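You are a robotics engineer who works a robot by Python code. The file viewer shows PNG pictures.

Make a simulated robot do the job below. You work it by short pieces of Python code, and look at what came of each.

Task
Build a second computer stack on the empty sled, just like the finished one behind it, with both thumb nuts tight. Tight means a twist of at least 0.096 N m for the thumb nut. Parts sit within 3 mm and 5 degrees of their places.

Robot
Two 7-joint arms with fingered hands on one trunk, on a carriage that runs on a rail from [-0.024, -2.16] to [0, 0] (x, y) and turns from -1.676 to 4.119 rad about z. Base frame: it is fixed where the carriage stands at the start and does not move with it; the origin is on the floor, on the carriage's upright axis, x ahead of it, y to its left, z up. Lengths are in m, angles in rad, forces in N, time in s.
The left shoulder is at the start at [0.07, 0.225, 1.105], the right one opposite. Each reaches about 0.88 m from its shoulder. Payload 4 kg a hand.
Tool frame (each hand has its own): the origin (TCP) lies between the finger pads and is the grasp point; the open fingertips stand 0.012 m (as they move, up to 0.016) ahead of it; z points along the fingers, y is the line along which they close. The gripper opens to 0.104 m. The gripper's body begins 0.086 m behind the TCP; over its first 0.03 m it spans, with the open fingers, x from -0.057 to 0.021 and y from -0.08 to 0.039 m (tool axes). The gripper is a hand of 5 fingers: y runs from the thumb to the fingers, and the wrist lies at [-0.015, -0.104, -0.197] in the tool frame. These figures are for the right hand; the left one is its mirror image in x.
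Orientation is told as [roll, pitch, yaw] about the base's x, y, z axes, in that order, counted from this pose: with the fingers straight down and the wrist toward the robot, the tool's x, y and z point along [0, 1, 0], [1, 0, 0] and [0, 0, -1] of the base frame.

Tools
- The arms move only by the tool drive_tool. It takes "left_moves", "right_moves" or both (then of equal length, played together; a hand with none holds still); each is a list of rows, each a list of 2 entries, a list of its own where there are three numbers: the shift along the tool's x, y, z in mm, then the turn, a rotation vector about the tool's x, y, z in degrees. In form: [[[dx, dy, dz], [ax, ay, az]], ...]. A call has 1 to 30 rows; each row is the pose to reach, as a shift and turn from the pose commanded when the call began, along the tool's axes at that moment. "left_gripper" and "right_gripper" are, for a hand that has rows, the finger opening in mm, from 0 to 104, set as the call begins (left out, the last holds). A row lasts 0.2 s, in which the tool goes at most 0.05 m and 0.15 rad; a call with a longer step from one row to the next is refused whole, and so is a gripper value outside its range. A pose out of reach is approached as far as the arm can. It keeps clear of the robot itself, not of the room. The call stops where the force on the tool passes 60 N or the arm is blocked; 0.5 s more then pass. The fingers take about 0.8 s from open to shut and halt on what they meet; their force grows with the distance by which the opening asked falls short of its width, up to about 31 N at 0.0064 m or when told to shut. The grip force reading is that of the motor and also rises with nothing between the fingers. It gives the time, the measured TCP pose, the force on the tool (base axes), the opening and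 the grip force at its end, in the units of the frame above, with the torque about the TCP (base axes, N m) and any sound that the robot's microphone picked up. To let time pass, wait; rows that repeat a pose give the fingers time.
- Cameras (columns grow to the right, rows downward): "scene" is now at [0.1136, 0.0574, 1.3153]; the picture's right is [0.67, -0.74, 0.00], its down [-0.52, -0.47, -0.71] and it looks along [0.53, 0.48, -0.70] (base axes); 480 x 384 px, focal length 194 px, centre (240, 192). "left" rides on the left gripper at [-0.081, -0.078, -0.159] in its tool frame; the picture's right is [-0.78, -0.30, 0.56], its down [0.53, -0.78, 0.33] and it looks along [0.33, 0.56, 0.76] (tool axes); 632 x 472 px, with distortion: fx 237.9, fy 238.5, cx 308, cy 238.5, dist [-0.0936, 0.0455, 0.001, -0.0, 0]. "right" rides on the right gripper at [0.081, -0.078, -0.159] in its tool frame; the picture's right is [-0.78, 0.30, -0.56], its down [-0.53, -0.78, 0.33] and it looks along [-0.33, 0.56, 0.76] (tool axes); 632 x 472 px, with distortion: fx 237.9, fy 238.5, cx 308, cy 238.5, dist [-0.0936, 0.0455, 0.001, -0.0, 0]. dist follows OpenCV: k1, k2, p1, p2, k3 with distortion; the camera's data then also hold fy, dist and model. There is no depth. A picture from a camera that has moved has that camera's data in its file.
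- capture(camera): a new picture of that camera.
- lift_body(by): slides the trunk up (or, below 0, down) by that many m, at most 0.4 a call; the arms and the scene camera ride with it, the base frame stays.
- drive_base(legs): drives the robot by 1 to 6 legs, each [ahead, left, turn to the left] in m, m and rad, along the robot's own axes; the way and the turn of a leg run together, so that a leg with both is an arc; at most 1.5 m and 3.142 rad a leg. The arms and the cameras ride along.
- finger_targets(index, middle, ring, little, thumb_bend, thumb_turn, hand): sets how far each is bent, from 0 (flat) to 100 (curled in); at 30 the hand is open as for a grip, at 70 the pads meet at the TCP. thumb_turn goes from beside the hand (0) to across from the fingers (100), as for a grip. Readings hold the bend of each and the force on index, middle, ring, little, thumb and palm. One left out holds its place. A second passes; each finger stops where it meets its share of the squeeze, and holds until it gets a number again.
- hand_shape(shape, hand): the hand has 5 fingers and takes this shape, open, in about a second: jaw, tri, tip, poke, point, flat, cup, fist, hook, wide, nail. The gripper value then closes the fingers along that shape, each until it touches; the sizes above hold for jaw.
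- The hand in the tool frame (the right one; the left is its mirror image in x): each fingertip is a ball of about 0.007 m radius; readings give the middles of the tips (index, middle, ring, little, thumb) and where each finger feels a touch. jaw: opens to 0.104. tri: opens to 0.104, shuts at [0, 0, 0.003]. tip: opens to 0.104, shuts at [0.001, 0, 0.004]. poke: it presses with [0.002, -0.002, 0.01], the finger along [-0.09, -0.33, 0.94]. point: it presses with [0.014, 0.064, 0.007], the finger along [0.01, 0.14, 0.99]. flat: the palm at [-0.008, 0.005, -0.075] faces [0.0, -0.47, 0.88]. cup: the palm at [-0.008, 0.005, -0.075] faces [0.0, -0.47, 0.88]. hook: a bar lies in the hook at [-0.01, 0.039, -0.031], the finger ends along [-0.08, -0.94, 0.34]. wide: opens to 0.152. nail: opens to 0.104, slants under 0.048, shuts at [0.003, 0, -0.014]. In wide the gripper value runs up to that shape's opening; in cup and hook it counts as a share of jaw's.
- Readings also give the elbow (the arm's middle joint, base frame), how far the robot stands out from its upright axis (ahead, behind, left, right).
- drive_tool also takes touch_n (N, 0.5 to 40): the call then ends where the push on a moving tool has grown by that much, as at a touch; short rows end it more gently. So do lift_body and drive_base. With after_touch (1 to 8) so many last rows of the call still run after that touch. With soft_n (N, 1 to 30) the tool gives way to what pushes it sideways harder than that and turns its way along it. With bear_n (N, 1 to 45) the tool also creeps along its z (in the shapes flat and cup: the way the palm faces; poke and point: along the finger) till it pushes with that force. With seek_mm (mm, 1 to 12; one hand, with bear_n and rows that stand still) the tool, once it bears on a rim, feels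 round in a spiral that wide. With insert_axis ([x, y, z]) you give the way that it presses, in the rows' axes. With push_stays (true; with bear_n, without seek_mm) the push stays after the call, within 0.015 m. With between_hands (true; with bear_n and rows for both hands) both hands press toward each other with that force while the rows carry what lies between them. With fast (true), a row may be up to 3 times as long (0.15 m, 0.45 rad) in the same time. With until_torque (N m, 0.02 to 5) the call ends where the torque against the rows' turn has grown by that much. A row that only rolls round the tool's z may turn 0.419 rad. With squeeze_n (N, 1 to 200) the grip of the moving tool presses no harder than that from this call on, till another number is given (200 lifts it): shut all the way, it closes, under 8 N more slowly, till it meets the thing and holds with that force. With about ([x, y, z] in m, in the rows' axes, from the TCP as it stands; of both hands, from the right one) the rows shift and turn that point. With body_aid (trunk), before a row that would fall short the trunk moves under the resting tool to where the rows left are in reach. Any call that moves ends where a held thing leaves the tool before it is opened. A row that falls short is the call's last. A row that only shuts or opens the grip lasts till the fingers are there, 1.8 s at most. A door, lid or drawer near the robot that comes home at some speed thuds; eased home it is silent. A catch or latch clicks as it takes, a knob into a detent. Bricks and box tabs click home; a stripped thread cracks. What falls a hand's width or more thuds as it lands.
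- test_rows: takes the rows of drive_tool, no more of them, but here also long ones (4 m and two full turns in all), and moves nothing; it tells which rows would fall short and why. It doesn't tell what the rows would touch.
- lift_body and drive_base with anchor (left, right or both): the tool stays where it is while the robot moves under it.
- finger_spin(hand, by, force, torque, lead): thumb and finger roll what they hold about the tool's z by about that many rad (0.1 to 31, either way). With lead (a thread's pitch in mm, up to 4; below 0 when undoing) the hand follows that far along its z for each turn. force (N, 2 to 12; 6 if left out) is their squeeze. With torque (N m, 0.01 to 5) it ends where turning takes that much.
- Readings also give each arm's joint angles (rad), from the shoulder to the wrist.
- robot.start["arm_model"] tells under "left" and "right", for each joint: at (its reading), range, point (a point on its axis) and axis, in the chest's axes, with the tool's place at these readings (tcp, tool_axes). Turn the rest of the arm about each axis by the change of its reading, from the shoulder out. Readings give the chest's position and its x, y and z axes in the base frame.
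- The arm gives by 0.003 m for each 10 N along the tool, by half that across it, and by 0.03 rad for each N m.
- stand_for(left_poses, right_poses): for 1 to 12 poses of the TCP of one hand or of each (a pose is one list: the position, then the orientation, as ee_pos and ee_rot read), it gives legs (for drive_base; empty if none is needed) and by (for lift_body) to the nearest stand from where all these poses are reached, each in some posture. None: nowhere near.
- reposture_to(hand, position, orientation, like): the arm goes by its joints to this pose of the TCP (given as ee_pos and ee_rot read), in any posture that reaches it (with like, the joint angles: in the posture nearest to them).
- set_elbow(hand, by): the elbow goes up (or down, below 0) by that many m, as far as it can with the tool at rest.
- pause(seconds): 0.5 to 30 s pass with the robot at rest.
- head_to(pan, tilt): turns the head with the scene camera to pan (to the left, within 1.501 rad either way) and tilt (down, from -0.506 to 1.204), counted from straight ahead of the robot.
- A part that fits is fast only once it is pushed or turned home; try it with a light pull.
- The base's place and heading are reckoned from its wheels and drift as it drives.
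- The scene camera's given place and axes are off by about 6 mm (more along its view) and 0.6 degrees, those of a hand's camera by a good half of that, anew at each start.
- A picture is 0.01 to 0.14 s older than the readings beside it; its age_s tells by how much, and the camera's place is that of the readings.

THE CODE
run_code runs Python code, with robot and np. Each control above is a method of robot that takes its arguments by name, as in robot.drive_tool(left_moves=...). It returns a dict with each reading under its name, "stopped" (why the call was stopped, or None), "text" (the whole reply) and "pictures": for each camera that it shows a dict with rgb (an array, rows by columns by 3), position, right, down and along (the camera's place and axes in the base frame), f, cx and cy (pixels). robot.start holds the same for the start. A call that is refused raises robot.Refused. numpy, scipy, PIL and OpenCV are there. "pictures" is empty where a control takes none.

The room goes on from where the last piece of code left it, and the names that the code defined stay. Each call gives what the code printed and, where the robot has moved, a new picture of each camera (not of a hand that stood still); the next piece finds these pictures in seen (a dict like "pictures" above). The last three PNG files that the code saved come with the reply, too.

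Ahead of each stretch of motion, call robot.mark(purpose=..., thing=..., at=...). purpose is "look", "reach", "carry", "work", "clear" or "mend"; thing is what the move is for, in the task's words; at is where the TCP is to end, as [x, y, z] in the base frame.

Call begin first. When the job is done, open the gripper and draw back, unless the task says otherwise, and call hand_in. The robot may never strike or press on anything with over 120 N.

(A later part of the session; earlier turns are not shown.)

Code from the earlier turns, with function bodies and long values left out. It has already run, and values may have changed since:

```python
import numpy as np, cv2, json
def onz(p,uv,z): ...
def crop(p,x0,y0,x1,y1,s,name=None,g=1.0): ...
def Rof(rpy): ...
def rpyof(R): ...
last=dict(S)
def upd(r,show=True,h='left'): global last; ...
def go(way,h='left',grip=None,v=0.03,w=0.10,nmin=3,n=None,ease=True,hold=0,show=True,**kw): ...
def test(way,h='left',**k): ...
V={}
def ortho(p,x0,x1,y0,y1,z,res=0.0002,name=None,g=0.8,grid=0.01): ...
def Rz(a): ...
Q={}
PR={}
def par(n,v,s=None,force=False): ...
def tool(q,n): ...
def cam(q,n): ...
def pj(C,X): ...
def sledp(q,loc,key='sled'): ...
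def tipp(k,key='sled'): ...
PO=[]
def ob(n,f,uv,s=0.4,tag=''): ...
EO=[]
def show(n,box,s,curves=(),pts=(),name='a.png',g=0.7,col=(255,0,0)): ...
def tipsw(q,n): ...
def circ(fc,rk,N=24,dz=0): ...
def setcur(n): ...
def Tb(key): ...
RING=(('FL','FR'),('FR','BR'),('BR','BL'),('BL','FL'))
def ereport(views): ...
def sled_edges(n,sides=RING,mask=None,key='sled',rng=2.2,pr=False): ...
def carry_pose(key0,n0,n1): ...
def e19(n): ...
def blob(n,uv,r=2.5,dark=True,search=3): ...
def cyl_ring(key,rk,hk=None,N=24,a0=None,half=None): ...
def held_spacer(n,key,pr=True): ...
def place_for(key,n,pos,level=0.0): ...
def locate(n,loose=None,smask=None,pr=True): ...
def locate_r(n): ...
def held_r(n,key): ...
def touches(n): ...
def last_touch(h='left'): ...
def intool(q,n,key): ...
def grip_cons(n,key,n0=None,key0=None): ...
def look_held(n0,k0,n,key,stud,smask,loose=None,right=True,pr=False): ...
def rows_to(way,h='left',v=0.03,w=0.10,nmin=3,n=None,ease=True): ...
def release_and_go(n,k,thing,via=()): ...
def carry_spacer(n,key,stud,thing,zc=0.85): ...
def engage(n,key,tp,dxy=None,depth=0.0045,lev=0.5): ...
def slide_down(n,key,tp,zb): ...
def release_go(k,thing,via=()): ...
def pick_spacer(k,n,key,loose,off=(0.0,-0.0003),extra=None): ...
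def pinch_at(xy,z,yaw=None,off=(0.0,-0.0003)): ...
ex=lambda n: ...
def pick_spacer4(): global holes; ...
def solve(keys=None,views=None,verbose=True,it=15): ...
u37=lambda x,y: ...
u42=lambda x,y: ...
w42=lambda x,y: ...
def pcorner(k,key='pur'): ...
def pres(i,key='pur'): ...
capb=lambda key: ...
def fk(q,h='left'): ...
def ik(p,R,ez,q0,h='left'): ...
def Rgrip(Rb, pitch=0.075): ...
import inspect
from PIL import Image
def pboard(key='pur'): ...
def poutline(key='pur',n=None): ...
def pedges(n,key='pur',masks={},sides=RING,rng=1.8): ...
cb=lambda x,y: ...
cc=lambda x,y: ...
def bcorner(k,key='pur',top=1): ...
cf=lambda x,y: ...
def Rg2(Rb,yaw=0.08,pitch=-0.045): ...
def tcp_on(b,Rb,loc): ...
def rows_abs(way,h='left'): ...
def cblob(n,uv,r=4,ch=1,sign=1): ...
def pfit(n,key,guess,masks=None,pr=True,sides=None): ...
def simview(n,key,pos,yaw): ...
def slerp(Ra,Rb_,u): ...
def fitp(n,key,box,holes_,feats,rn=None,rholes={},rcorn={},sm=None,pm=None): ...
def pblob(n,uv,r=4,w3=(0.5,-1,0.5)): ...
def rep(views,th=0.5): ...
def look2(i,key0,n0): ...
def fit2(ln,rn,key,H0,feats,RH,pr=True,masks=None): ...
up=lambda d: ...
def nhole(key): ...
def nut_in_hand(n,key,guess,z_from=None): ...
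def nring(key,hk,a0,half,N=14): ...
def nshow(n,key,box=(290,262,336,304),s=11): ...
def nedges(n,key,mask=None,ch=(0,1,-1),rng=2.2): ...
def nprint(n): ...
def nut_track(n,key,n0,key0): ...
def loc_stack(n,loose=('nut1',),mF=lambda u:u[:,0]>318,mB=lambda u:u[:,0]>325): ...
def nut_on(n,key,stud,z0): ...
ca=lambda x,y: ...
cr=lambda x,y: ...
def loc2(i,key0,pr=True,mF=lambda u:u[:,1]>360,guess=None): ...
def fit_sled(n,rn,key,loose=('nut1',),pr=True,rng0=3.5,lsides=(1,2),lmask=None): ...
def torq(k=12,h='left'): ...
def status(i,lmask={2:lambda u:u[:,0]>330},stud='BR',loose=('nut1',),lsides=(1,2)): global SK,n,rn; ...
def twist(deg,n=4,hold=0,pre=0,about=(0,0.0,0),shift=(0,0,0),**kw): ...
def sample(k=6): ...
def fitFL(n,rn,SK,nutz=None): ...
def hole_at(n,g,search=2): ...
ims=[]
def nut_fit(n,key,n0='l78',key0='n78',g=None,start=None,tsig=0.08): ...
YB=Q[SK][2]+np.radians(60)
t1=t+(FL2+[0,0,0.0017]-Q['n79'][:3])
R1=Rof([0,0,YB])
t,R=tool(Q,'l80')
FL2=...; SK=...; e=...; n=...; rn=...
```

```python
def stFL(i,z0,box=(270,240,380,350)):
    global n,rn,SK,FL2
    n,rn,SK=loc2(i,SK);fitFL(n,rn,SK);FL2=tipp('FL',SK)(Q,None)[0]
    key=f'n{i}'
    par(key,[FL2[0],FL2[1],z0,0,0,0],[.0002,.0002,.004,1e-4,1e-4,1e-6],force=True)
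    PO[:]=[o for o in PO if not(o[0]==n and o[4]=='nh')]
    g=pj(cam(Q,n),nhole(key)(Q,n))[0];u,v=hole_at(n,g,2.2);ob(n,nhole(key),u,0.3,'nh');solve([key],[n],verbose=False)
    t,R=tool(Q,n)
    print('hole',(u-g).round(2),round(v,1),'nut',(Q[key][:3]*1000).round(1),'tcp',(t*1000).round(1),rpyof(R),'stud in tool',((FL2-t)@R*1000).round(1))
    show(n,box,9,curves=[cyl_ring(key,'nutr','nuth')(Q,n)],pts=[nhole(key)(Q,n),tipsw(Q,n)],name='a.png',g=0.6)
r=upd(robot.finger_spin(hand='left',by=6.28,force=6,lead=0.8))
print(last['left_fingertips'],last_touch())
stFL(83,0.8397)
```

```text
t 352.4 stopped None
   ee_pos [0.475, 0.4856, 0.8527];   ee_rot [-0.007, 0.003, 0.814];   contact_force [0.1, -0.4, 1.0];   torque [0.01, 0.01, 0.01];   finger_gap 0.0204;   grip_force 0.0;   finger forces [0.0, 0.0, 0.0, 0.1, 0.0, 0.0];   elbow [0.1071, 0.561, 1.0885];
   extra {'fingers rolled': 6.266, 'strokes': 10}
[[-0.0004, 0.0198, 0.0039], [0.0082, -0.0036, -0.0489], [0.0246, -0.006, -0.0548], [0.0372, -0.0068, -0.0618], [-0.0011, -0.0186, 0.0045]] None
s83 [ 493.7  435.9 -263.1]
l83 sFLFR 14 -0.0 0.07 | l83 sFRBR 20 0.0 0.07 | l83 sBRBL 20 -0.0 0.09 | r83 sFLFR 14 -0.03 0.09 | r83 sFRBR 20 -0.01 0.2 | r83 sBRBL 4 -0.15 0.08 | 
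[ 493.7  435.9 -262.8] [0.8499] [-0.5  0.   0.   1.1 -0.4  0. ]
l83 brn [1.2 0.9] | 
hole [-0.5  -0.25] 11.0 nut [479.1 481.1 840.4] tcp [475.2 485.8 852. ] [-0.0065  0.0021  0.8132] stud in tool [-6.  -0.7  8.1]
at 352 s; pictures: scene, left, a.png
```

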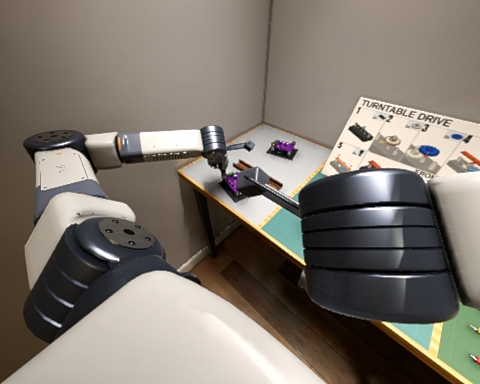

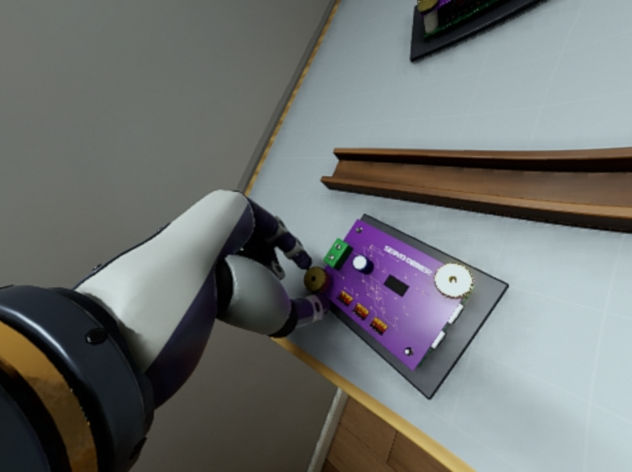

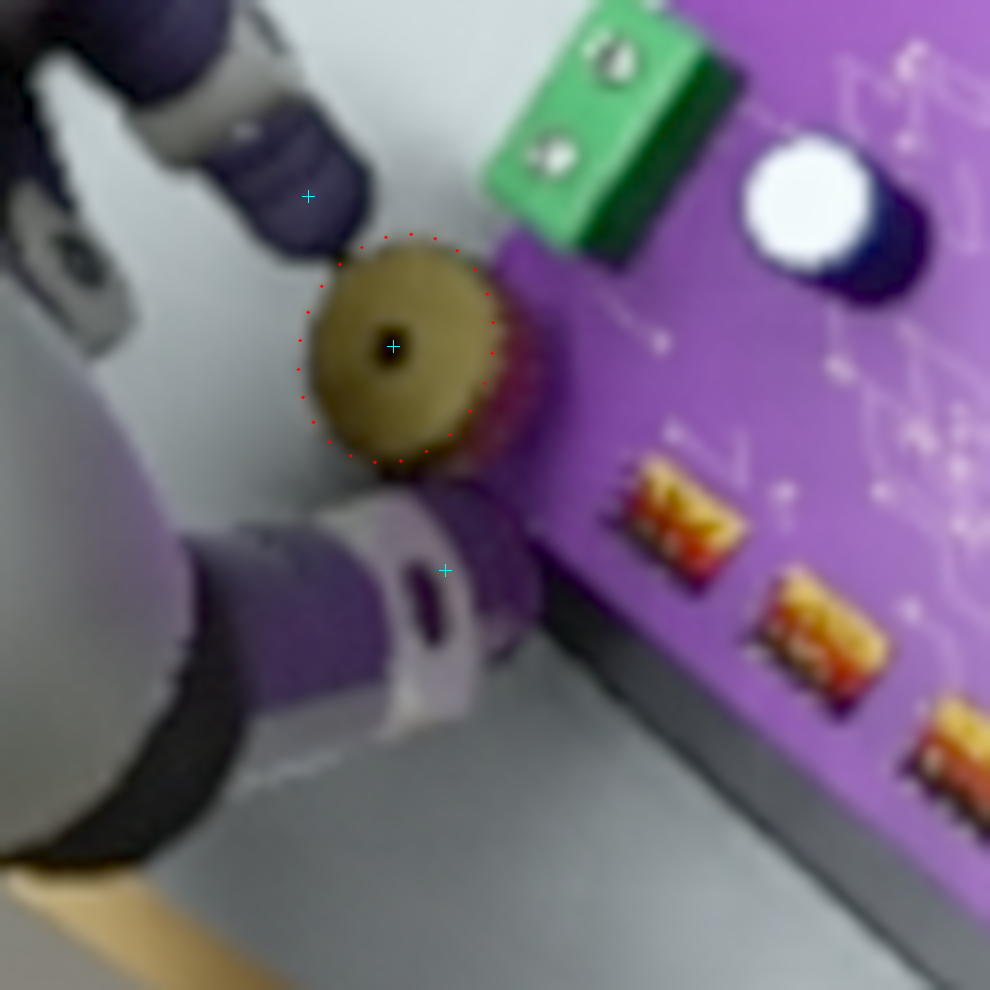

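```python
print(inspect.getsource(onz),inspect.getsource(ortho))
def toboard(X,SKk): s=Q[SKk];return ((np.array(X)-[s[0],s[1],0.837])@Rz(s[2]))*1000
# comparable start height
k='n82b';F=tipp('FL','s82')(Q,None)[0]
par(k,[F[0],F[1],0.8405,0,0,0],[.0002,.0002,.004,1e-4,1e-4,1e-6],force=True);PO[:]=[o for o in PO if not(o[0]=='l82' and o[4]=='nh')]
g=pj(cam(Q,'l82'),nhole(k)(Q,'l82'))[0];u,v=hole_at('l82',g,2.2);ob('l82',nhole(k),u,0.3,'nh');solve([k],['l82'])
def orthob(n,SKk,z,x0=-45,x1=20,y0=-5,y1=62,s=14):
    xs=np.arange(x1,x0,-1/s);ys=np.arange(y1,y0,-1/s);X,Y=np.meshgrid(xs,ys,indexing='ij')
    P=np.stack([X.ravel()/1000,Y.ravel()/1000,0*X.ravel()],1)@Rz(Q[SKk][2]).T+[Q[SKk][0],Q[SKk][1],z]
    uv=pj(cam(Q,n),P).astype(np.float32);im=cv2.remap(V[n]['f32'],uv[:,0].reshape(X.shape),uv[:,1].reshape(X.shape),cv2.INTER_LANCZOS4)
    im=(np.clip(im/255,0,1)**0.7*255).astype(np.uint8).copy()
    for x in range(-40,20,10):
        for y in range(0,61,10): cv2.drawMarker(im,(int((y1-y)*s),int((x1-x)*s)),(0,255,255),cv2.MARKER_CROSS,8,1)
    return im
Image.fromarray(orthob('l83',SK,0.8395)).save('a.png')
crop(V['r83'],0,0,70,80,13,'b.png',0.7)
```

```text
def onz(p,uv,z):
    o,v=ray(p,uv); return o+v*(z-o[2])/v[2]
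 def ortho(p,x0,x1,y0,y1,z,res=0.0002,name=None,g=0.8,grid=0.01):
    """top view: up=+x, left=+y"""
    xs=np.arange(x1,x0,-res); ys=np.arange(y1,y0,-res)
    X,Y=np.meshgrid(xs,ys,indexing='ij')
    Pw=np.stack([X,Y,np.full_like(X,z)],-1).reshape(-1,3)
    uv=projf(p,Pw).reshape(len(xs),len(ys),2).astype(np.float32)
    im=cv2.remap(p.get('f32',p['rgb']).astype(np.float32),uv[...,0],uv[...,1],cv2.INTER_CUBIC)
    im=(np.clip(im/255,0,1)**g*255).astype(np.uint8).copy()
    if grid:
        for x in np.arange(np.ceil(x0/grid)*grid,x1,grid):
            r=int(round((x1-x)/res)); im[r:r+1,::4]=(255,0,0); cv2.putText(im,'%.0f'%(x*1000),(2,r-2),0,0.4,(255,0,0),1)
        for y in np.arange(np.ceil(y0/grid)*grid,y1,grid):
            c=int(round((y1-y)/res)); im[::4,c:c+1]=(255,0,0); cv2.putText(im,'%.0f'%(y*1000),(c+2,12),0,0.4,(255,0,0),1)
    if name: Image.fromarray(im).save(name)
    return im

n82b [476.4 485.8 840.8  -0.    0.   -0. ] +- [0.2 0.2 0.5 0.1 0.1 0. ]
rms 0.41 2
at 352 s; pictures: a.png, b.png
```

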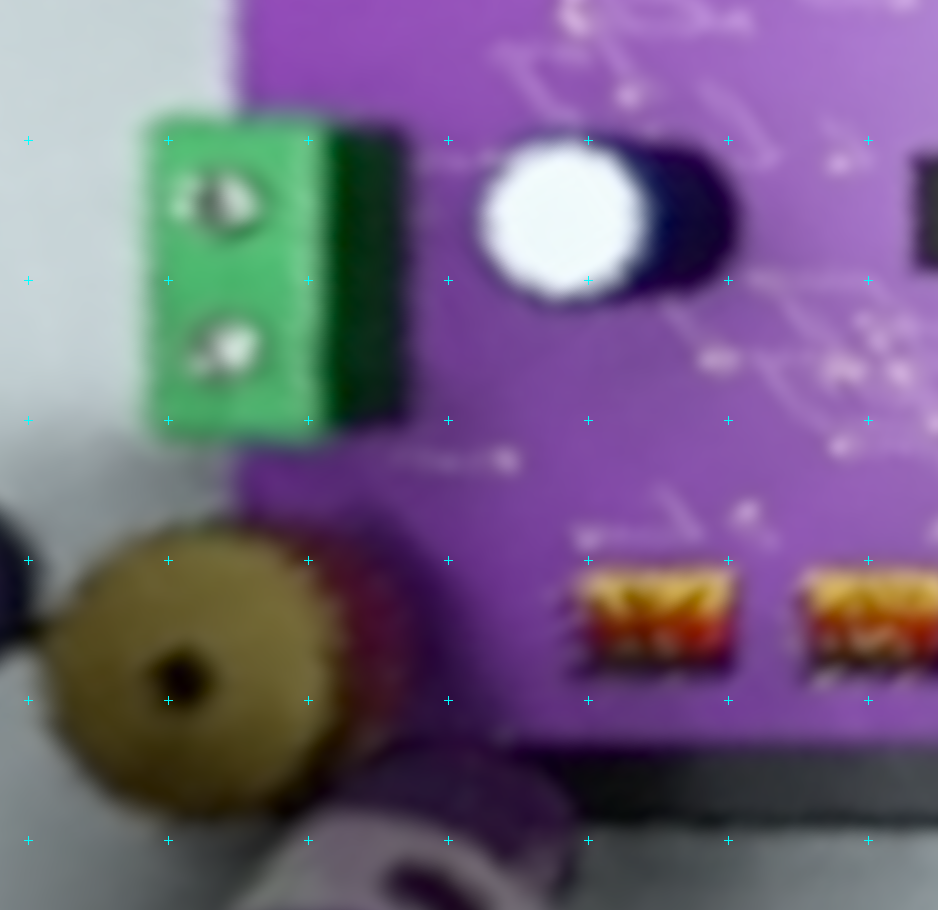

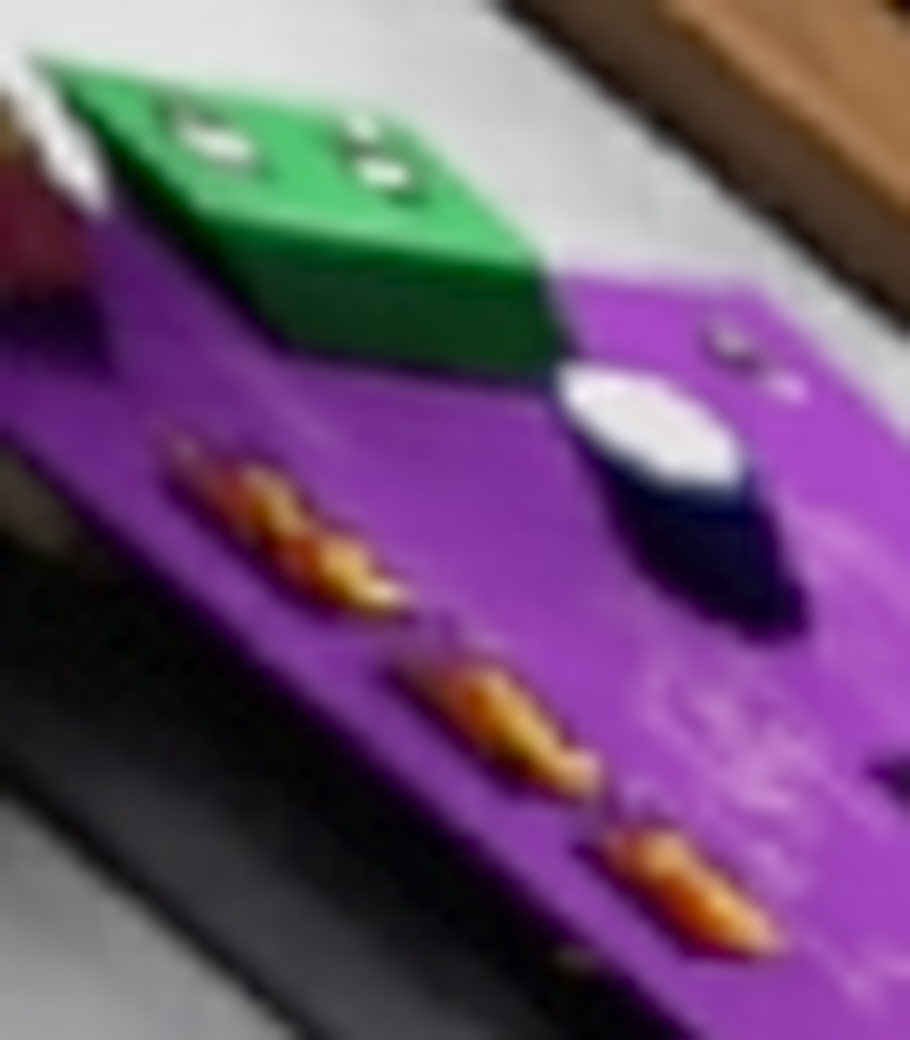

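```python
setcur('l83');t,R=tool(Q,'l83')
robot.mark(purpose='mend',thing='thumb nut',at=[float(FL2[0]),float(FL2[1]),0.851])
YB=Q[SK][2]+np.radians(88)
p1,R1=pinch_at(FL2[:2],0.8605,YB,off=(0.0,-0.0003))
r=go([((t+p1)/2+[0,0,0.003],slerp(R,R1,0.25)),(p1,R1)],grip=28,n=8)
print(last['left_fingertips'],last_touch(),last['left_joint angles'])
n,rn,SK=loc2(84,SK)
def fitFL(n,rn,SK):
    fit_sled(n,rn,SK,loose=(),lsides=(0,1,2),lmask={0:lambda u:(u[:,0]>342)|(u[:,1]>338)})
    PO[:]=[o for o in PO if not(o[0] in(n,rn) and o[4]=='brn')]
    print((Q['v_'+n]*1000).round(1))
fitFL(n,rn,SK);FL2=tipp('FL',SK)(Q,None)[0];t,R=tool(Q,n);print(t,((FL2-t)@R*1000).round(1))
print([toboard(x,SK).round(1) for x in tipsw(Q,n)[[0,4]]])
show(n,(270,240,380,350),9,pts=[FL2,tipsw(Q,n)],name='a.png',g=0.6)
```

```text
t 354.4 stopped None
   ee_pos [0.4787, 0.4811, 0.8618];   ee_rot [-0.001, 0.0, 1.272];   contact_force [0.2, -0.6, 0.6];   torque [0.0, -0.01, -0.01];   finger_gap 0.0269;   grip_force 0.0;   finger forces [0.1, 0.1, 0.0, 0.1, 0.1, 0.0];   elbow [0.1569, 0.5453, 1.0424];
   extra {"left joints allow a turn about the tool's z of": [4.363, -1.396]}
[[-0.0001, 0.0213, 0.0039], [0.0086, -0.0048, -0.0465], [0.0246, -0.0061, -0.0549], [0.0363, -0.0082, -0.0618], [0.0002, -0.0216, 0.003]] None [0.764, 1.278, -0.801, 1.955, 0.737, -1.796, 1.765]
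s84 [ 493.3  436.  -264.1]
l84 sFLFR 2 -0.04 0.15 | l84 sFRBR 20 0.0 0.08 | l84 sBRBL 20 -0.0 0.07 | r84 sFLFR 12 -0.03 0.08 | r84 sFRBR 20 -0.02 0.27 | r84 sBRBL 4 -0.14 0.08 | 
[-0.2 -0.  -0.3  0.1  0.1  0.4]
[0.4787 0.4814 0.8603] [-0.1 -0.1 16.5]
[array([-25.2,  61.3,  19.4]), array([-26.9,  18.4,  20.3])]
at 354 s; pictures: scene, left, a.png
```

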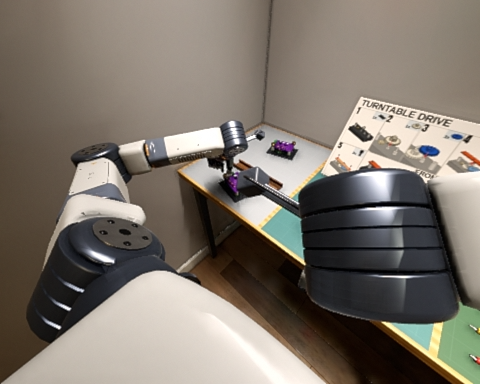

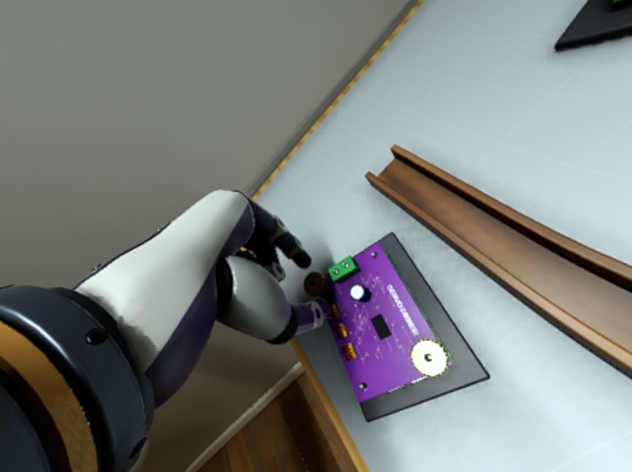

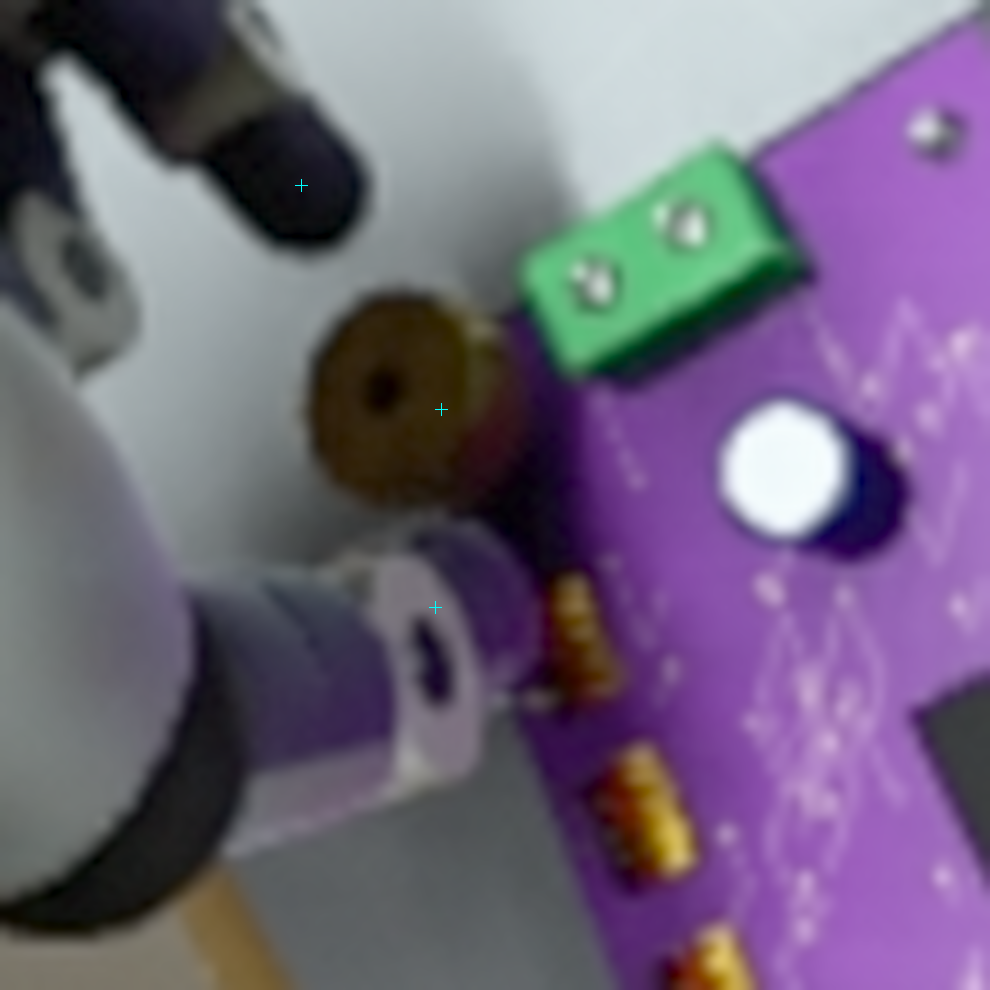

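```python
setcur('l84');t,R=tool(Q,'l84')
r=go([(t+[0,0,0.8506-t[2]],R)],n=8,touch_n=1.5,hold=2,ease=False)
print(last['left_fingertips'],last_touch())
stFL(85,0.8404)
```

```text
t 356.1 stopped stopped in row 6 (left hand): the force on the tool changed by as much as was asked; the commanded pose now lies on the row's line, as far along as the tool got
   ee_pos [0.4782, 0.482, 0.859];   ee_rot [0.001, 0.002, 1.271];   contact_force [-0.2, 0.5, -0.9];   torque [-0.01, -0.03, -0.01];   finger_gap 0.0273;   grip_force 0.0;   finger forces [0.1, 0.1, 0.0, 0.0, 0.1, 0.0];   elbow [0.1556, 0.5473, 1.0417];
   extra {"left joints allow a turn about the tool's z of": [4.363, -1.396], 'stopped in row 6 (left hand)': "the force on the tool changed by as much as was asked; the commanded pose now lies on the row's line, as far along as the tool got"}
[[-0.0001, 0.0213, 0.0039], [0.0086, -0.0048, -0.0465], [0.0246, -0.0061, -0.0549], [0.0363, -0.0082, -0.0618], [0.0002, -0.0216, 0.003]] None
s85 [ 493.1  435.8 -264.9]
l85 sFLFR 2 -0.18 0.0 | l85 sFRBR 20 0.0 0.07 | l85 sBRBL 20 -0.02 0.08 | r85 sFLFR 11 -0.04 0.1 | r85 sFRBR 20 -0.01 0.23 | r85 sBRBL 4 -0.15 0.08 | 
[-0.2  0.  -1.5  0.5 -0.2  0.4]
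hole [-0.8  0.2] 2.4 nut [478.5 481.  841.4] tcp [478.2 481.  857.2] [0.0012 0.0016 1.272 ] stud in tool [-0.4  0.2 13.3]
at 356 s; pictures: scene, left, a.png
```

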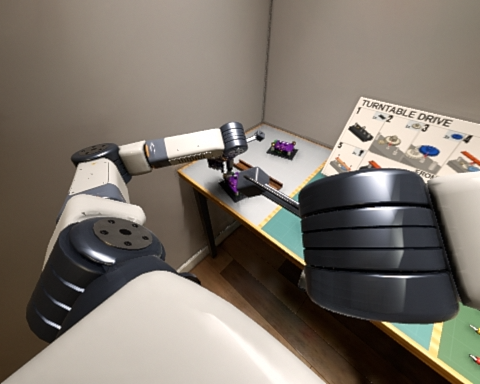

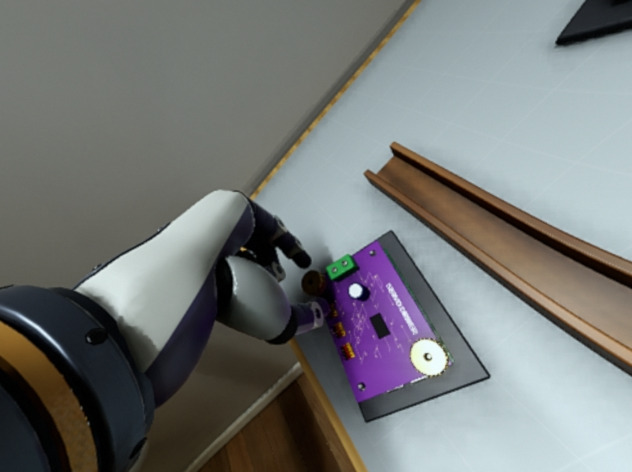

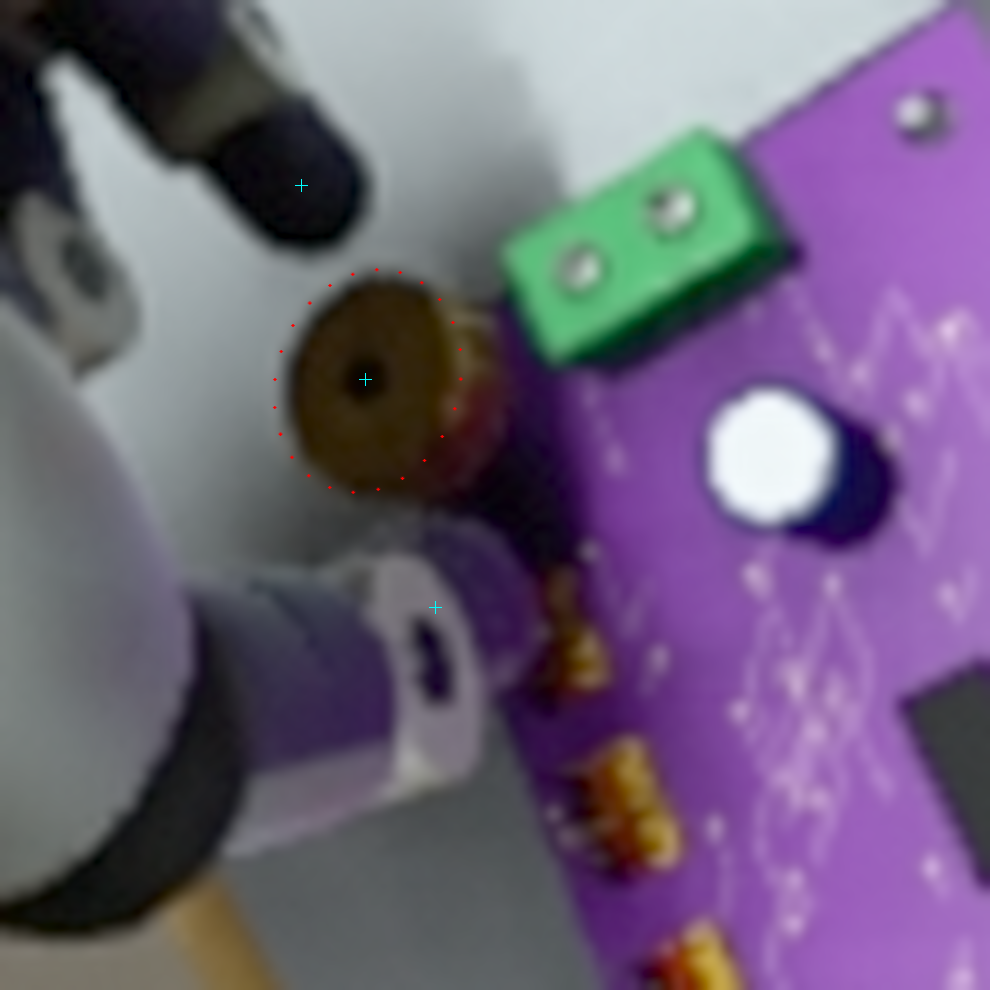

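```python
robot.mark(purpose='work',thing='thumb nut',at=[0.4785,0.481,0.857])
r=upd(robot.finger_spin(hand='left',by=6.28,force=4))
print(last['left_fingertips'],last_touch())
stFL(86,0.8402)
```

```text
t 367.0 stopped it turns too hard, or the strokes slip, at about 0.08 N m
   ee_pos [0.4784, 0.4823, 0.8588];   ee_rot [0.001, 0.0, 1.271];   contact_force [-0.2, -0.3, 1.0];   torque [0.0, 0.0, 0.0];   finger_gap 0.0179;   grip_force 0.1;   finger forces [0.0, 0.0, 0.1, 0.0, 0.1, 0.1];   elbow [0.1575, 0.5469, 1.0428];
   extra {'left_mean force': [0.22, 0.88, 1.24], 'right_mean force': [0.35, -0.06, 0.08], 'fingers rolled': 2.601, 'strokes': 4}
[[-0.0057, 0.0176, 0.0055], [0.0087, -0.0026, -0.0465], [0.0248, -0.0068, -0.0563], [0.0365, -0.0069, -0.0612], [0.0061, -0.0196, 0.0033]] None
s86 [ 493.   435.9 -264.5]
l86 sFLFR 2 -0.16 0.05 | l86 sFRBR 20 0.0 0.09 | l86 sBRBL 20 -0.01 0.07 | r86 sFLFR 12 -0.03 0.1 | r86 sFRBR 20 -0.01 0.24 | r86 sBRBL 4 -0.14 0.08 | 
[-0.1  0.  -1.3  0.5 -0.1  0.3]
hole [-0.4 -0.3] 2.4 nut [478.6 481.2 840.9] tcp [478.5 481.3 857.1] [0.0017 0.0004 1.2718] stud in tool [-0.1 -0.1 13.3]
at 367 s; pictures: scene, left, a.png
```

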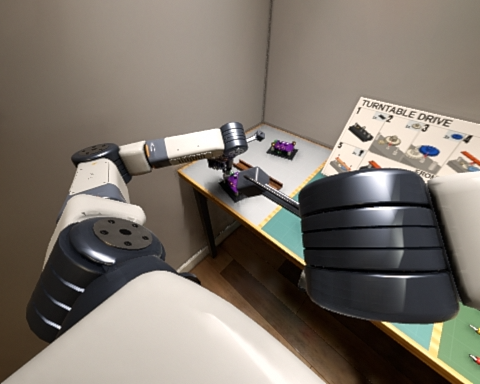

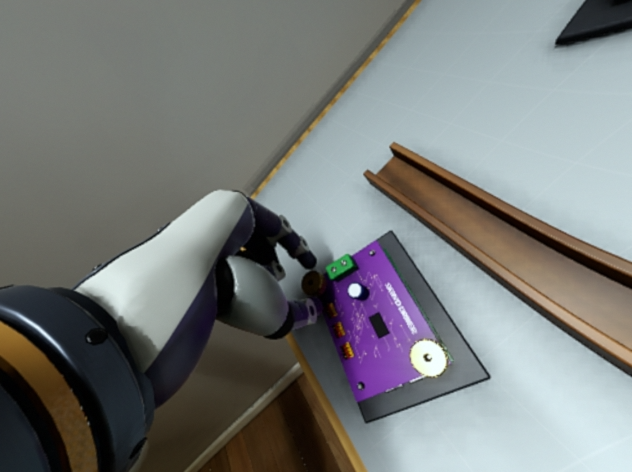

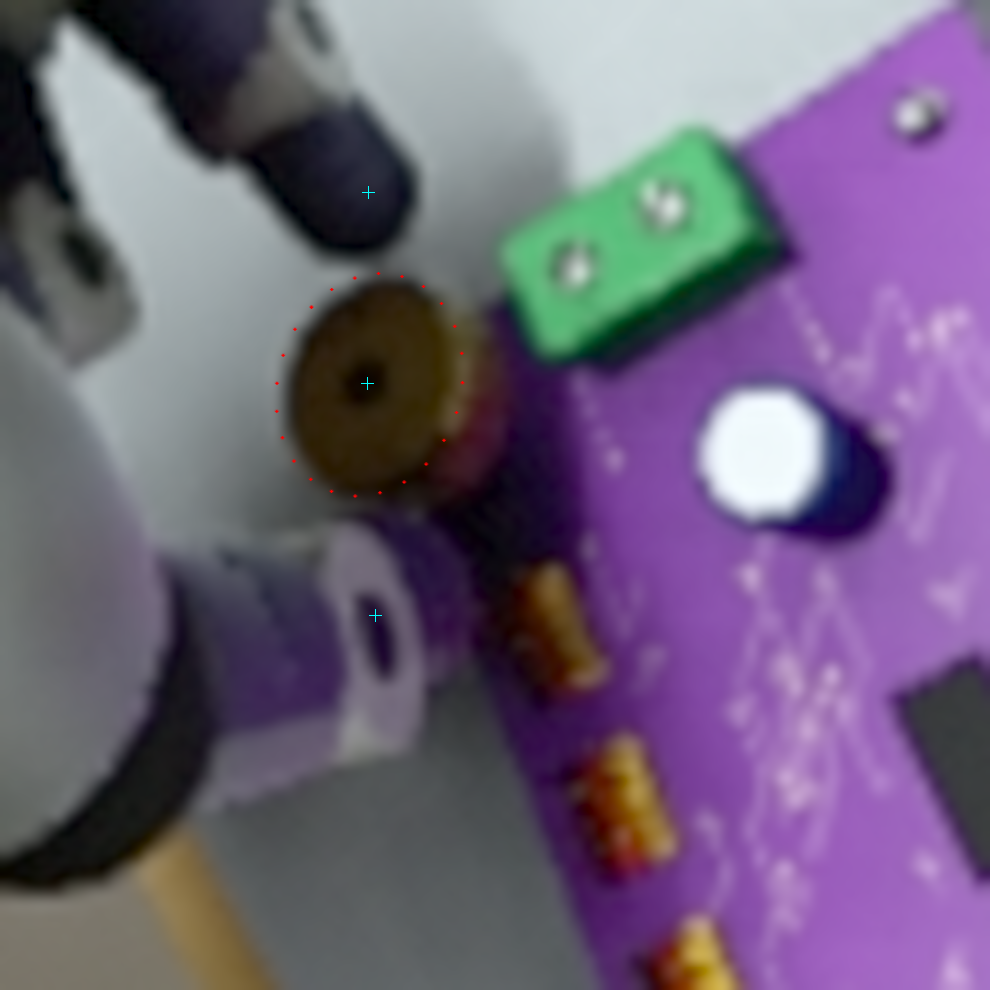

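```python
setcur('l86');t,R=tool(Q,'l86')
robot.mark(purpose='mend',thing='thumb nut',at=[float(FL2[0]),float(FL2[1]),0.866])
Y1=1.60;OFF=(0.0,0.0012)
p1,R1=pinch_at(FL2[:2],0.8695,Y1,off=OFF)
rr=test([(t+[0,0,0.009],R),(p1,R1)])
r=go([(t+[0,0,0.009],slerp(R,R1,0.15)),(p1,R1)],grip=28,n=7)
upd(robot.hand_shape(shape='tri',hand='left'))
print(last['left_joint angles'])
n,rn,SK=loc2(87,SK)
def fitFL(n,rn,SK):
    fit_sled(n,rn,SK,loose=(),lsides=(0,1,2),lmask={0:lambda u:(u[:,0]>345)|(u[:,1]>345)},pr=False)
    print(SK,(Q[SK]*1000).round(1),'view',(Q['v_'+n]*1000).round(1))
fitFL(n,rn,SK);ereport([n,rn]);FL2=tipp('FL',SK)(Q,None)[0];t,R=tool(Q,n);print(t,((FL2-t)@R*1000).round(1))
show(n,(270,240,380,350),9,pts=[FL2,tipsw(Q,n)],name='a.png',g=0.6)
crop(V[rn],0,0,140,140,7,'b.png',0.7)
```

```text
every row is in reach
left fingertips at the last pose, as now bent (base frame): [[0.482, 0.498, 0.866], [0.471, 0.476, 0.917], [0.455, 0.473, 0.925], [0.443, 0.471, 0.932], [0.475, 0.46, 0.867]]
t 368.7 stopped None
   ee_pos [0.4794, 0.4794, 0.87];   ee_rot [0.003, 0.0, 1.604];   contact_force [0.0, 1.1, 0.1];   torque [0.03, 0.01, -0.01];   finger_gap 0.0283;   grip_force 0.2;   finger forces [0.0, 0.0, 0.0, 0.1, 0.0, 0.0];   elbow [0.19, 0.5347, 1.0395];
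   extra {"left joints allow a turn about the tool's z of": [4.712, -1.047]}
t 369.6 stopped None
   ee_pos [0.4795, 0.4793, 0.8699];   ee_rot [0.0, 0.002, 1.601];   contact_force [0.1, 0.7, 0.4];   torque [-0.01, 0.02, 0.01];   finger_gap 0.0941;   grip_force 0.1;   finger forces [0.0, 0.0, 0.1, 0.0, 0.0, 0.1];   elbow [0.19, 0.5347, 1.0395];
[0.935, 1.189, -0.925, 1.857, 0.794, -2.014, 2.025]
s87 [ 494.6  436.2 -264.9] view [-0.8 -0.1 -5.9  1.4 -0.8  0.2]
l87 sFLFR 5 -0.5 0.2 | l87 sFRBR 20 0.01 0.14 | l87 sBRBL 20 -0.06 0.13 | r87 sFLFR 13 -0.06 0.13 | r87 sFRBR 20 -0.0 0.16 | r87 sBRBL 4 -0.22 0.11 | 
[0.4792 0.4786 0.8638] [-0.9  2.8 19.9]
at 372 s; pictures: scene, left, a.png, b.png
```

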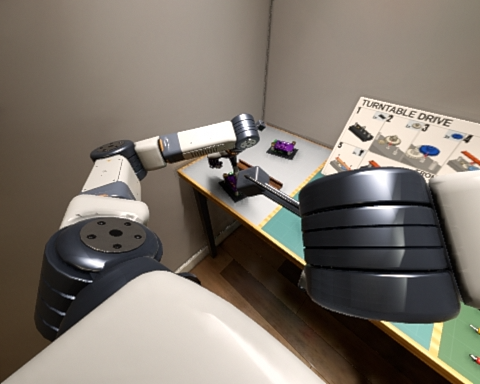

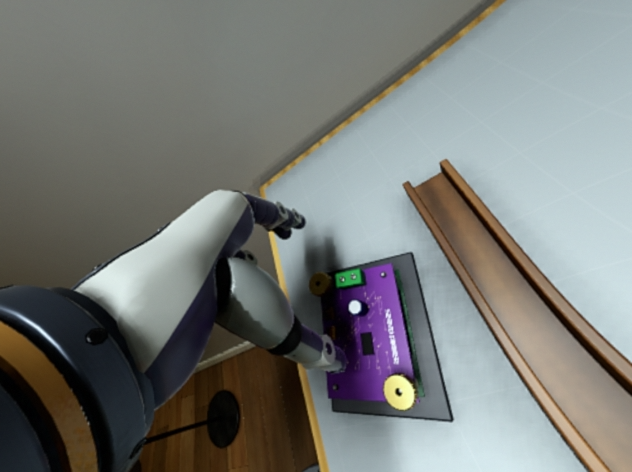

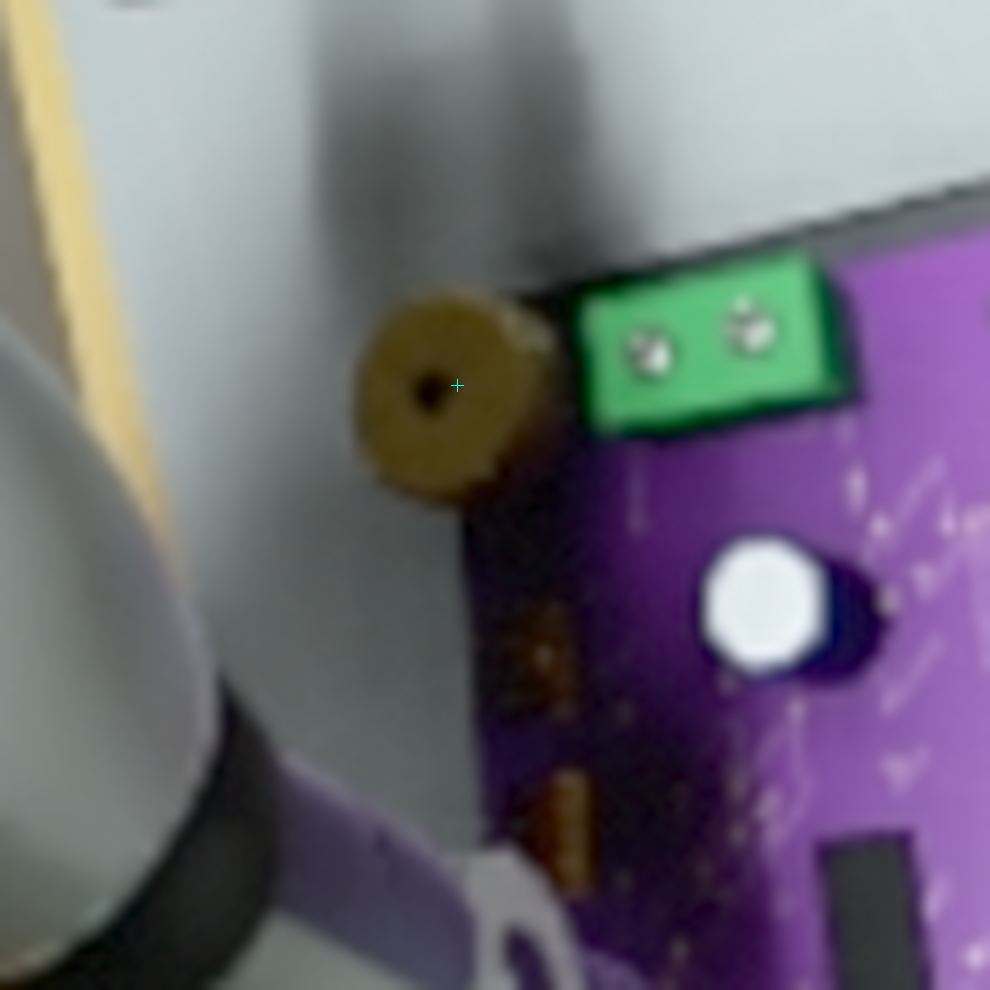

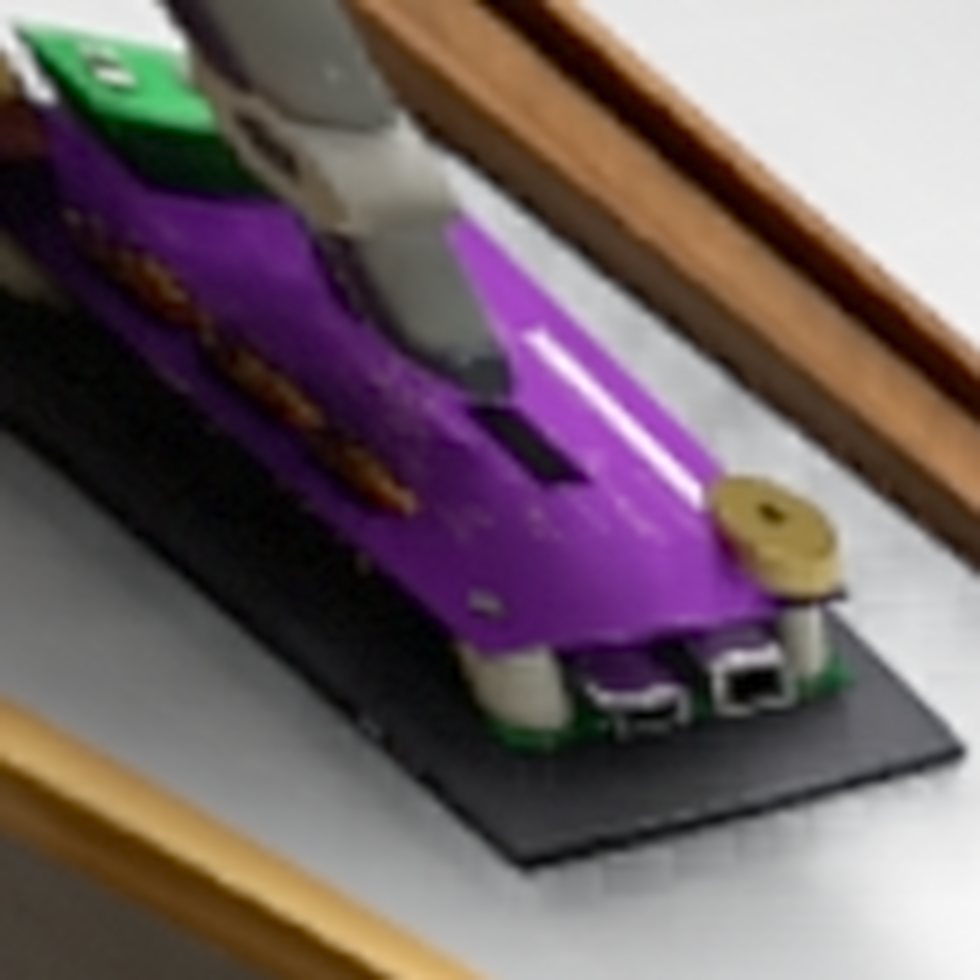

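```python
def hull_mask(n,SKk,extra=()):
    Cm=cam(Q,n);m=np.zeros((472,632),np.uint8)
    def add(loc):
        X=sledp(Q,np.array(loc),SKk);h=cv2.convexHull(np.round(pj(Cm,X)).astype(np.int32));cv2.fillConvexPoly(m,h,1)
    zb=0.837-Q['zt'][0]
    add([[sx*.0345,sy*.0485,z] for sx in(-1,1) for sy in(-1,1) for z in(0.012,zb)])
    add([[sx*.011,.0404+sy*.006,z] for sx in(-1,1) for sy in(-1,1) for z in(zb,zb+.012)])
    add([[sx*.02,-.048+sy*.004,z] for sx in(-1,1) for sy in(-1,1) for z in(.014,.028)])
    for c in((-.026,.04),(.026,-.04)): add([[c[0]+.0105*np.cos(a),c[1]+.0105*np.sin(a),z] for a in np.linspace(0,6.28,12) for z in(zb,zb+.016)])
    if V[n]['cam']=='left':
        tp=np.array(V[n]['st']['left_fingertips']);t,R=tool(Q,n);U=pj(Cm,t+tp@R.T)
        cv2.fillPoly(m,[np.array([[0,280],[120,240],[220,180],[275,195],[300,270],[305,345],[200,345],[150,472],[0,472]])],1)
        for i,r_ in((0,11),(1,11),(4,16)):
            cv2.line(m,tuple(np.round(U[i]).astype(int)),(250,215) if i<2 else (260,320),1,2*r_+4)
    m=cv2.dilate(m,np.ones((7,7),np.uint8))
    return lambda u:m[np.clip(np.round(u[:,1]).astype(int),0,471),np.clip(np.round(u[:,0]).astype(int),0,631)]==0
par('capS',[0.0038,0.0162,0.852-Q['zt'][0]],[.001,.001,.001],force=True)
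fcap=lambda SKk:(lambda q,n:sledp(q,q['capS'],SKk))
fbrn=lambda SKk:(lambda q,n:tipp('BR',SKk)(q,n)*[1,1,0]+[0,0,q['brz'][0]])
def brightc(n,g,r):
    im=V[n]['f32'][...,1];u=np.array(g,float)
    for _ in range(5):
        x0,y0=int(round(u[0])),int(round(u[1]));w=int(r+5);yy,xx=np.mgrid[y0-w:y0+w+1,x0-w:x0+w+1];a=im[y0-w:y0+w+1,x0-w:x0+w+1];d=np.hypot(xx-u[0],yy-u[1])
        pk=np.median(a[d<r*0.5]);bg=np.percentile(a[(d>r+1.5)&(d<r+4)],75);m=np.clip((a-(bg+pk)/2)/(pk-bg+1e-6)*3+.5,0,1)*(d<r+2.5)
        u=np.array([(m*xx).sum(),(m*yy).sum()])/(m.sum()+1e-9)
    return u,pk-bg,m.sum()/(np.pi*r*r)
def fitFL(n,rn,SKk,pr=False):
    vs=[v for v in(n,rn) if v]
    EO[:]=[o for o in EO if o[0] not in vs];PO[:]=[o for o in PO if o[0] not in vs]
    for v in vs: Q['v_'+v][:]=0
    Q[SKk][:]=PR[SKk][0]
    for it in range(4):
        g=3.0 if it<2 else 1.8
        sled_edges(n,RING,key=SKk,rng=g,mask=hull_mask(n,SKk))
        if rn: sled_edges(rn,RING[:3],key=SKk,rng=g,mask=hull_mask(rn,SKk))
        if it==2:
            Cm=cam(Q,n);g=pj(Cm,fbrn(SKk)(Q,n))[0]
            if g[1]<462:
                u,val=blob(n,g,2.8,search=3)
                if val>3 and abs(u-g).max()<2.9: ob(n,fbrn(SKk),u,0.4,'brn')
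            g=pj(Cm,fcap(SKk)(Q,n))[0];r_=np.linalg.norm(pj(Cm,circ(fcap(SKk),0.0052,8)(Q,n))-g,axis=1).mean();u,c,a=brightc(n,g,r_)
            if c>30 and 0.75<a<1.35 and np.linalg.norm(u-g)<3: ob(n,fcap(SKk),u,0.3,'cap')
        solve([SKk]+['v_'+v for v in vs],vs,verbose=False)
    print(SKk,(Q[SKk]*1000).round(1),'view',(Q['v_'+n]*1000).round(1))
    if pr: ereport(vs);rep(vs,0.3)
IDS=[79,80,81,82,83,84,85,86,87]
for i in IDS: fitFL(f'l{i}',f'r{i}',f's{i}',pr=i in(79,83,86,87))
solve(['capS','brz']+[f's{i}' for i in IDS]+[f'v_{c}{i}' for i in IDS for c in'lr'],[f'{c}{i}' for i in IDS for c in'lr'],verbose=['capS','brz'])
def nutz(i,z0=0.8405,pr=True):
    n=f'l{i}';key=f'n{i}';F=tipp('FL',f's{i}')(Q,None)[0]
    par(key,[F[0],F[1],z0,0,0,0],[.0001,.0001,.004,1e-4,1e-4,1e-6],force=True)
    PO[:]=[o for o in PO if not(o[0]==n and o[4]=='nh')]
    g=pj(cam(Q,n),nhole(key)(Q,n))[0];u,v=hole_at(n,g,2.2);ob(n,nhole(key),u,0.3,'nh');solve([key],[n],verbose=False)
    t,R=tool(Q,n);e=pj(cam(Q,n),nhole(key)(Q,n))[0]-u;PO.pop()
    if pr: print(i,'nut top',round((Q[key][2]+Q['nuth'][0])*1000,1),'res',e.round(2),'tcp',(t*1000).round(1),'stud in tool',((F-t)@R*1000).round(1))
for i in IDS[3:]: nutz(i)
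```

```text
s79 [ 492.   440.5 -231.7] view [-0.3  0.3 -1.1  1.1  0.3 -0.1]
l79 sFLFR 16 -0.03 0.08 | l79 sFRBR 20 -0.01 0.07 | l79 sBRBL 19 -0.04 0.14 | r79 sFLFR 13 -0.01 0.05 | r79 sFRBR 20 0.0 0.14 | r79 sBRBL 3 -0.04 0.05 | 
l79 brn [0.61 0.83] | l79 cap [-0.24 -0.69] | 
s80 [ 491.7  440.7 -231.8] view [-0.2  0.2 -0.5  0.5  0.1  0.1]
s81 [ 492.6  440.6 -231.9] view [-0.7  0.2 -0.4  1.   0.2 -0.3]
s82 [ 492.3  441.  -231. ] view [-0.4  0.  -0.5  0.9  0.3  0.4]
s83 [ 493.8  435.9 -263. ] view [-0.5  0.1  0.1  0.4 -1.  -0. ]
l83 sFLFR 14 -0.02 0.07 | l83 sFRBR 20 -0.01 0.05 | l83 sBRBL 17 0.0 0.11 | r83 sFLFR 14 -0.03 0.09 | r83 sFRBR 20 -0.01 0.19 | r83 sBRBL 4 -0.15 0.08 | 
l83 brn [1.37 0.91] | l83 cap [-1.08  0.02] | 
s84 [ 493.3  436.  -263.9] view [-0.2 -0.  -0.3 -0.5  0.9  0.3]
s85 [ 493.1  435.8 -264.5] view [-0.1  0.  -1.5  0.4  0.2  0.4]
s86 [ 493.1  436.  -264.5] view [-0.2 -0.  -1.7  1.5 -0.6  0.3]
l86 sFLFR 1 0.05 0.0 | l86 sFRBR 20 -0.04 0.09 | l86 sBRBL 20 0.02 0.08 | l86 sBLFL 2 -0.23 0.05 | r86 sFLFR 12 -0.03 0.1 | r86 sFRBR 20 -0.01 0.24 | r86 sBRBL 4 -0.14 0.08 | 
l86 brn [1.99 0.42] | l86 cap [-0.56  0.32] | 
s87 [ 493.9  435.5 -264.7] view [-0.5  0.3 -1.  -1.   0.5  0.2]
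l87 sFRBR 20 0.01 0.12 | l87 sBRBL 20 0.01 0.1 | l87 sBLFL 10 -0.06 0.12 | r87 sFLFR 13 -0.04 0.13 | r87 sFRBR 20 0.0 0.15 | r87 sBRBL 3 -0.21 0.12 | 
l87 brn [ 0.28 -0.85] | l87 cap [-0.95 -0.04] | 
capS [ 3.7 16.3 49.6] +- [0.1 0.2 0.4]
brz [851.1] +- [0.3]
rms 0.5 805
82 nut top 853.3 res [-0.1   0.34] tcp [475.2 485.4 853.3] stud in tool [-0.4  1.   9.4]
83 nut top 853.1 res [ 0.02 -0.05] tcp [475.2 485.8 852. ] stud in tool [-6.1 -0.7  8.1]
84 nut top 853.5 res [ 0.08 -0.25] tcp [478.7 481.4 860.1] stud in tool [-0.1 -0.1 16.3]
85 nut top 853.7 res [ 0.11 -0.35] tcp [478.2 481.  857. ] stud in tool [-0.3  0.3 13.2]
86 nut top 852.6 res [-0.  0.] tcp [478.5 481.2 856.5] stud in tool [-0.   0.1 12.7]
87 nut top 852.8 res [ 0.01 -0.04] tcp [479.5 479.1 868.7] stud in tool [ 0.1  1.7 24.9]
at 372 s; pictures: none, as the robot has not moved
```

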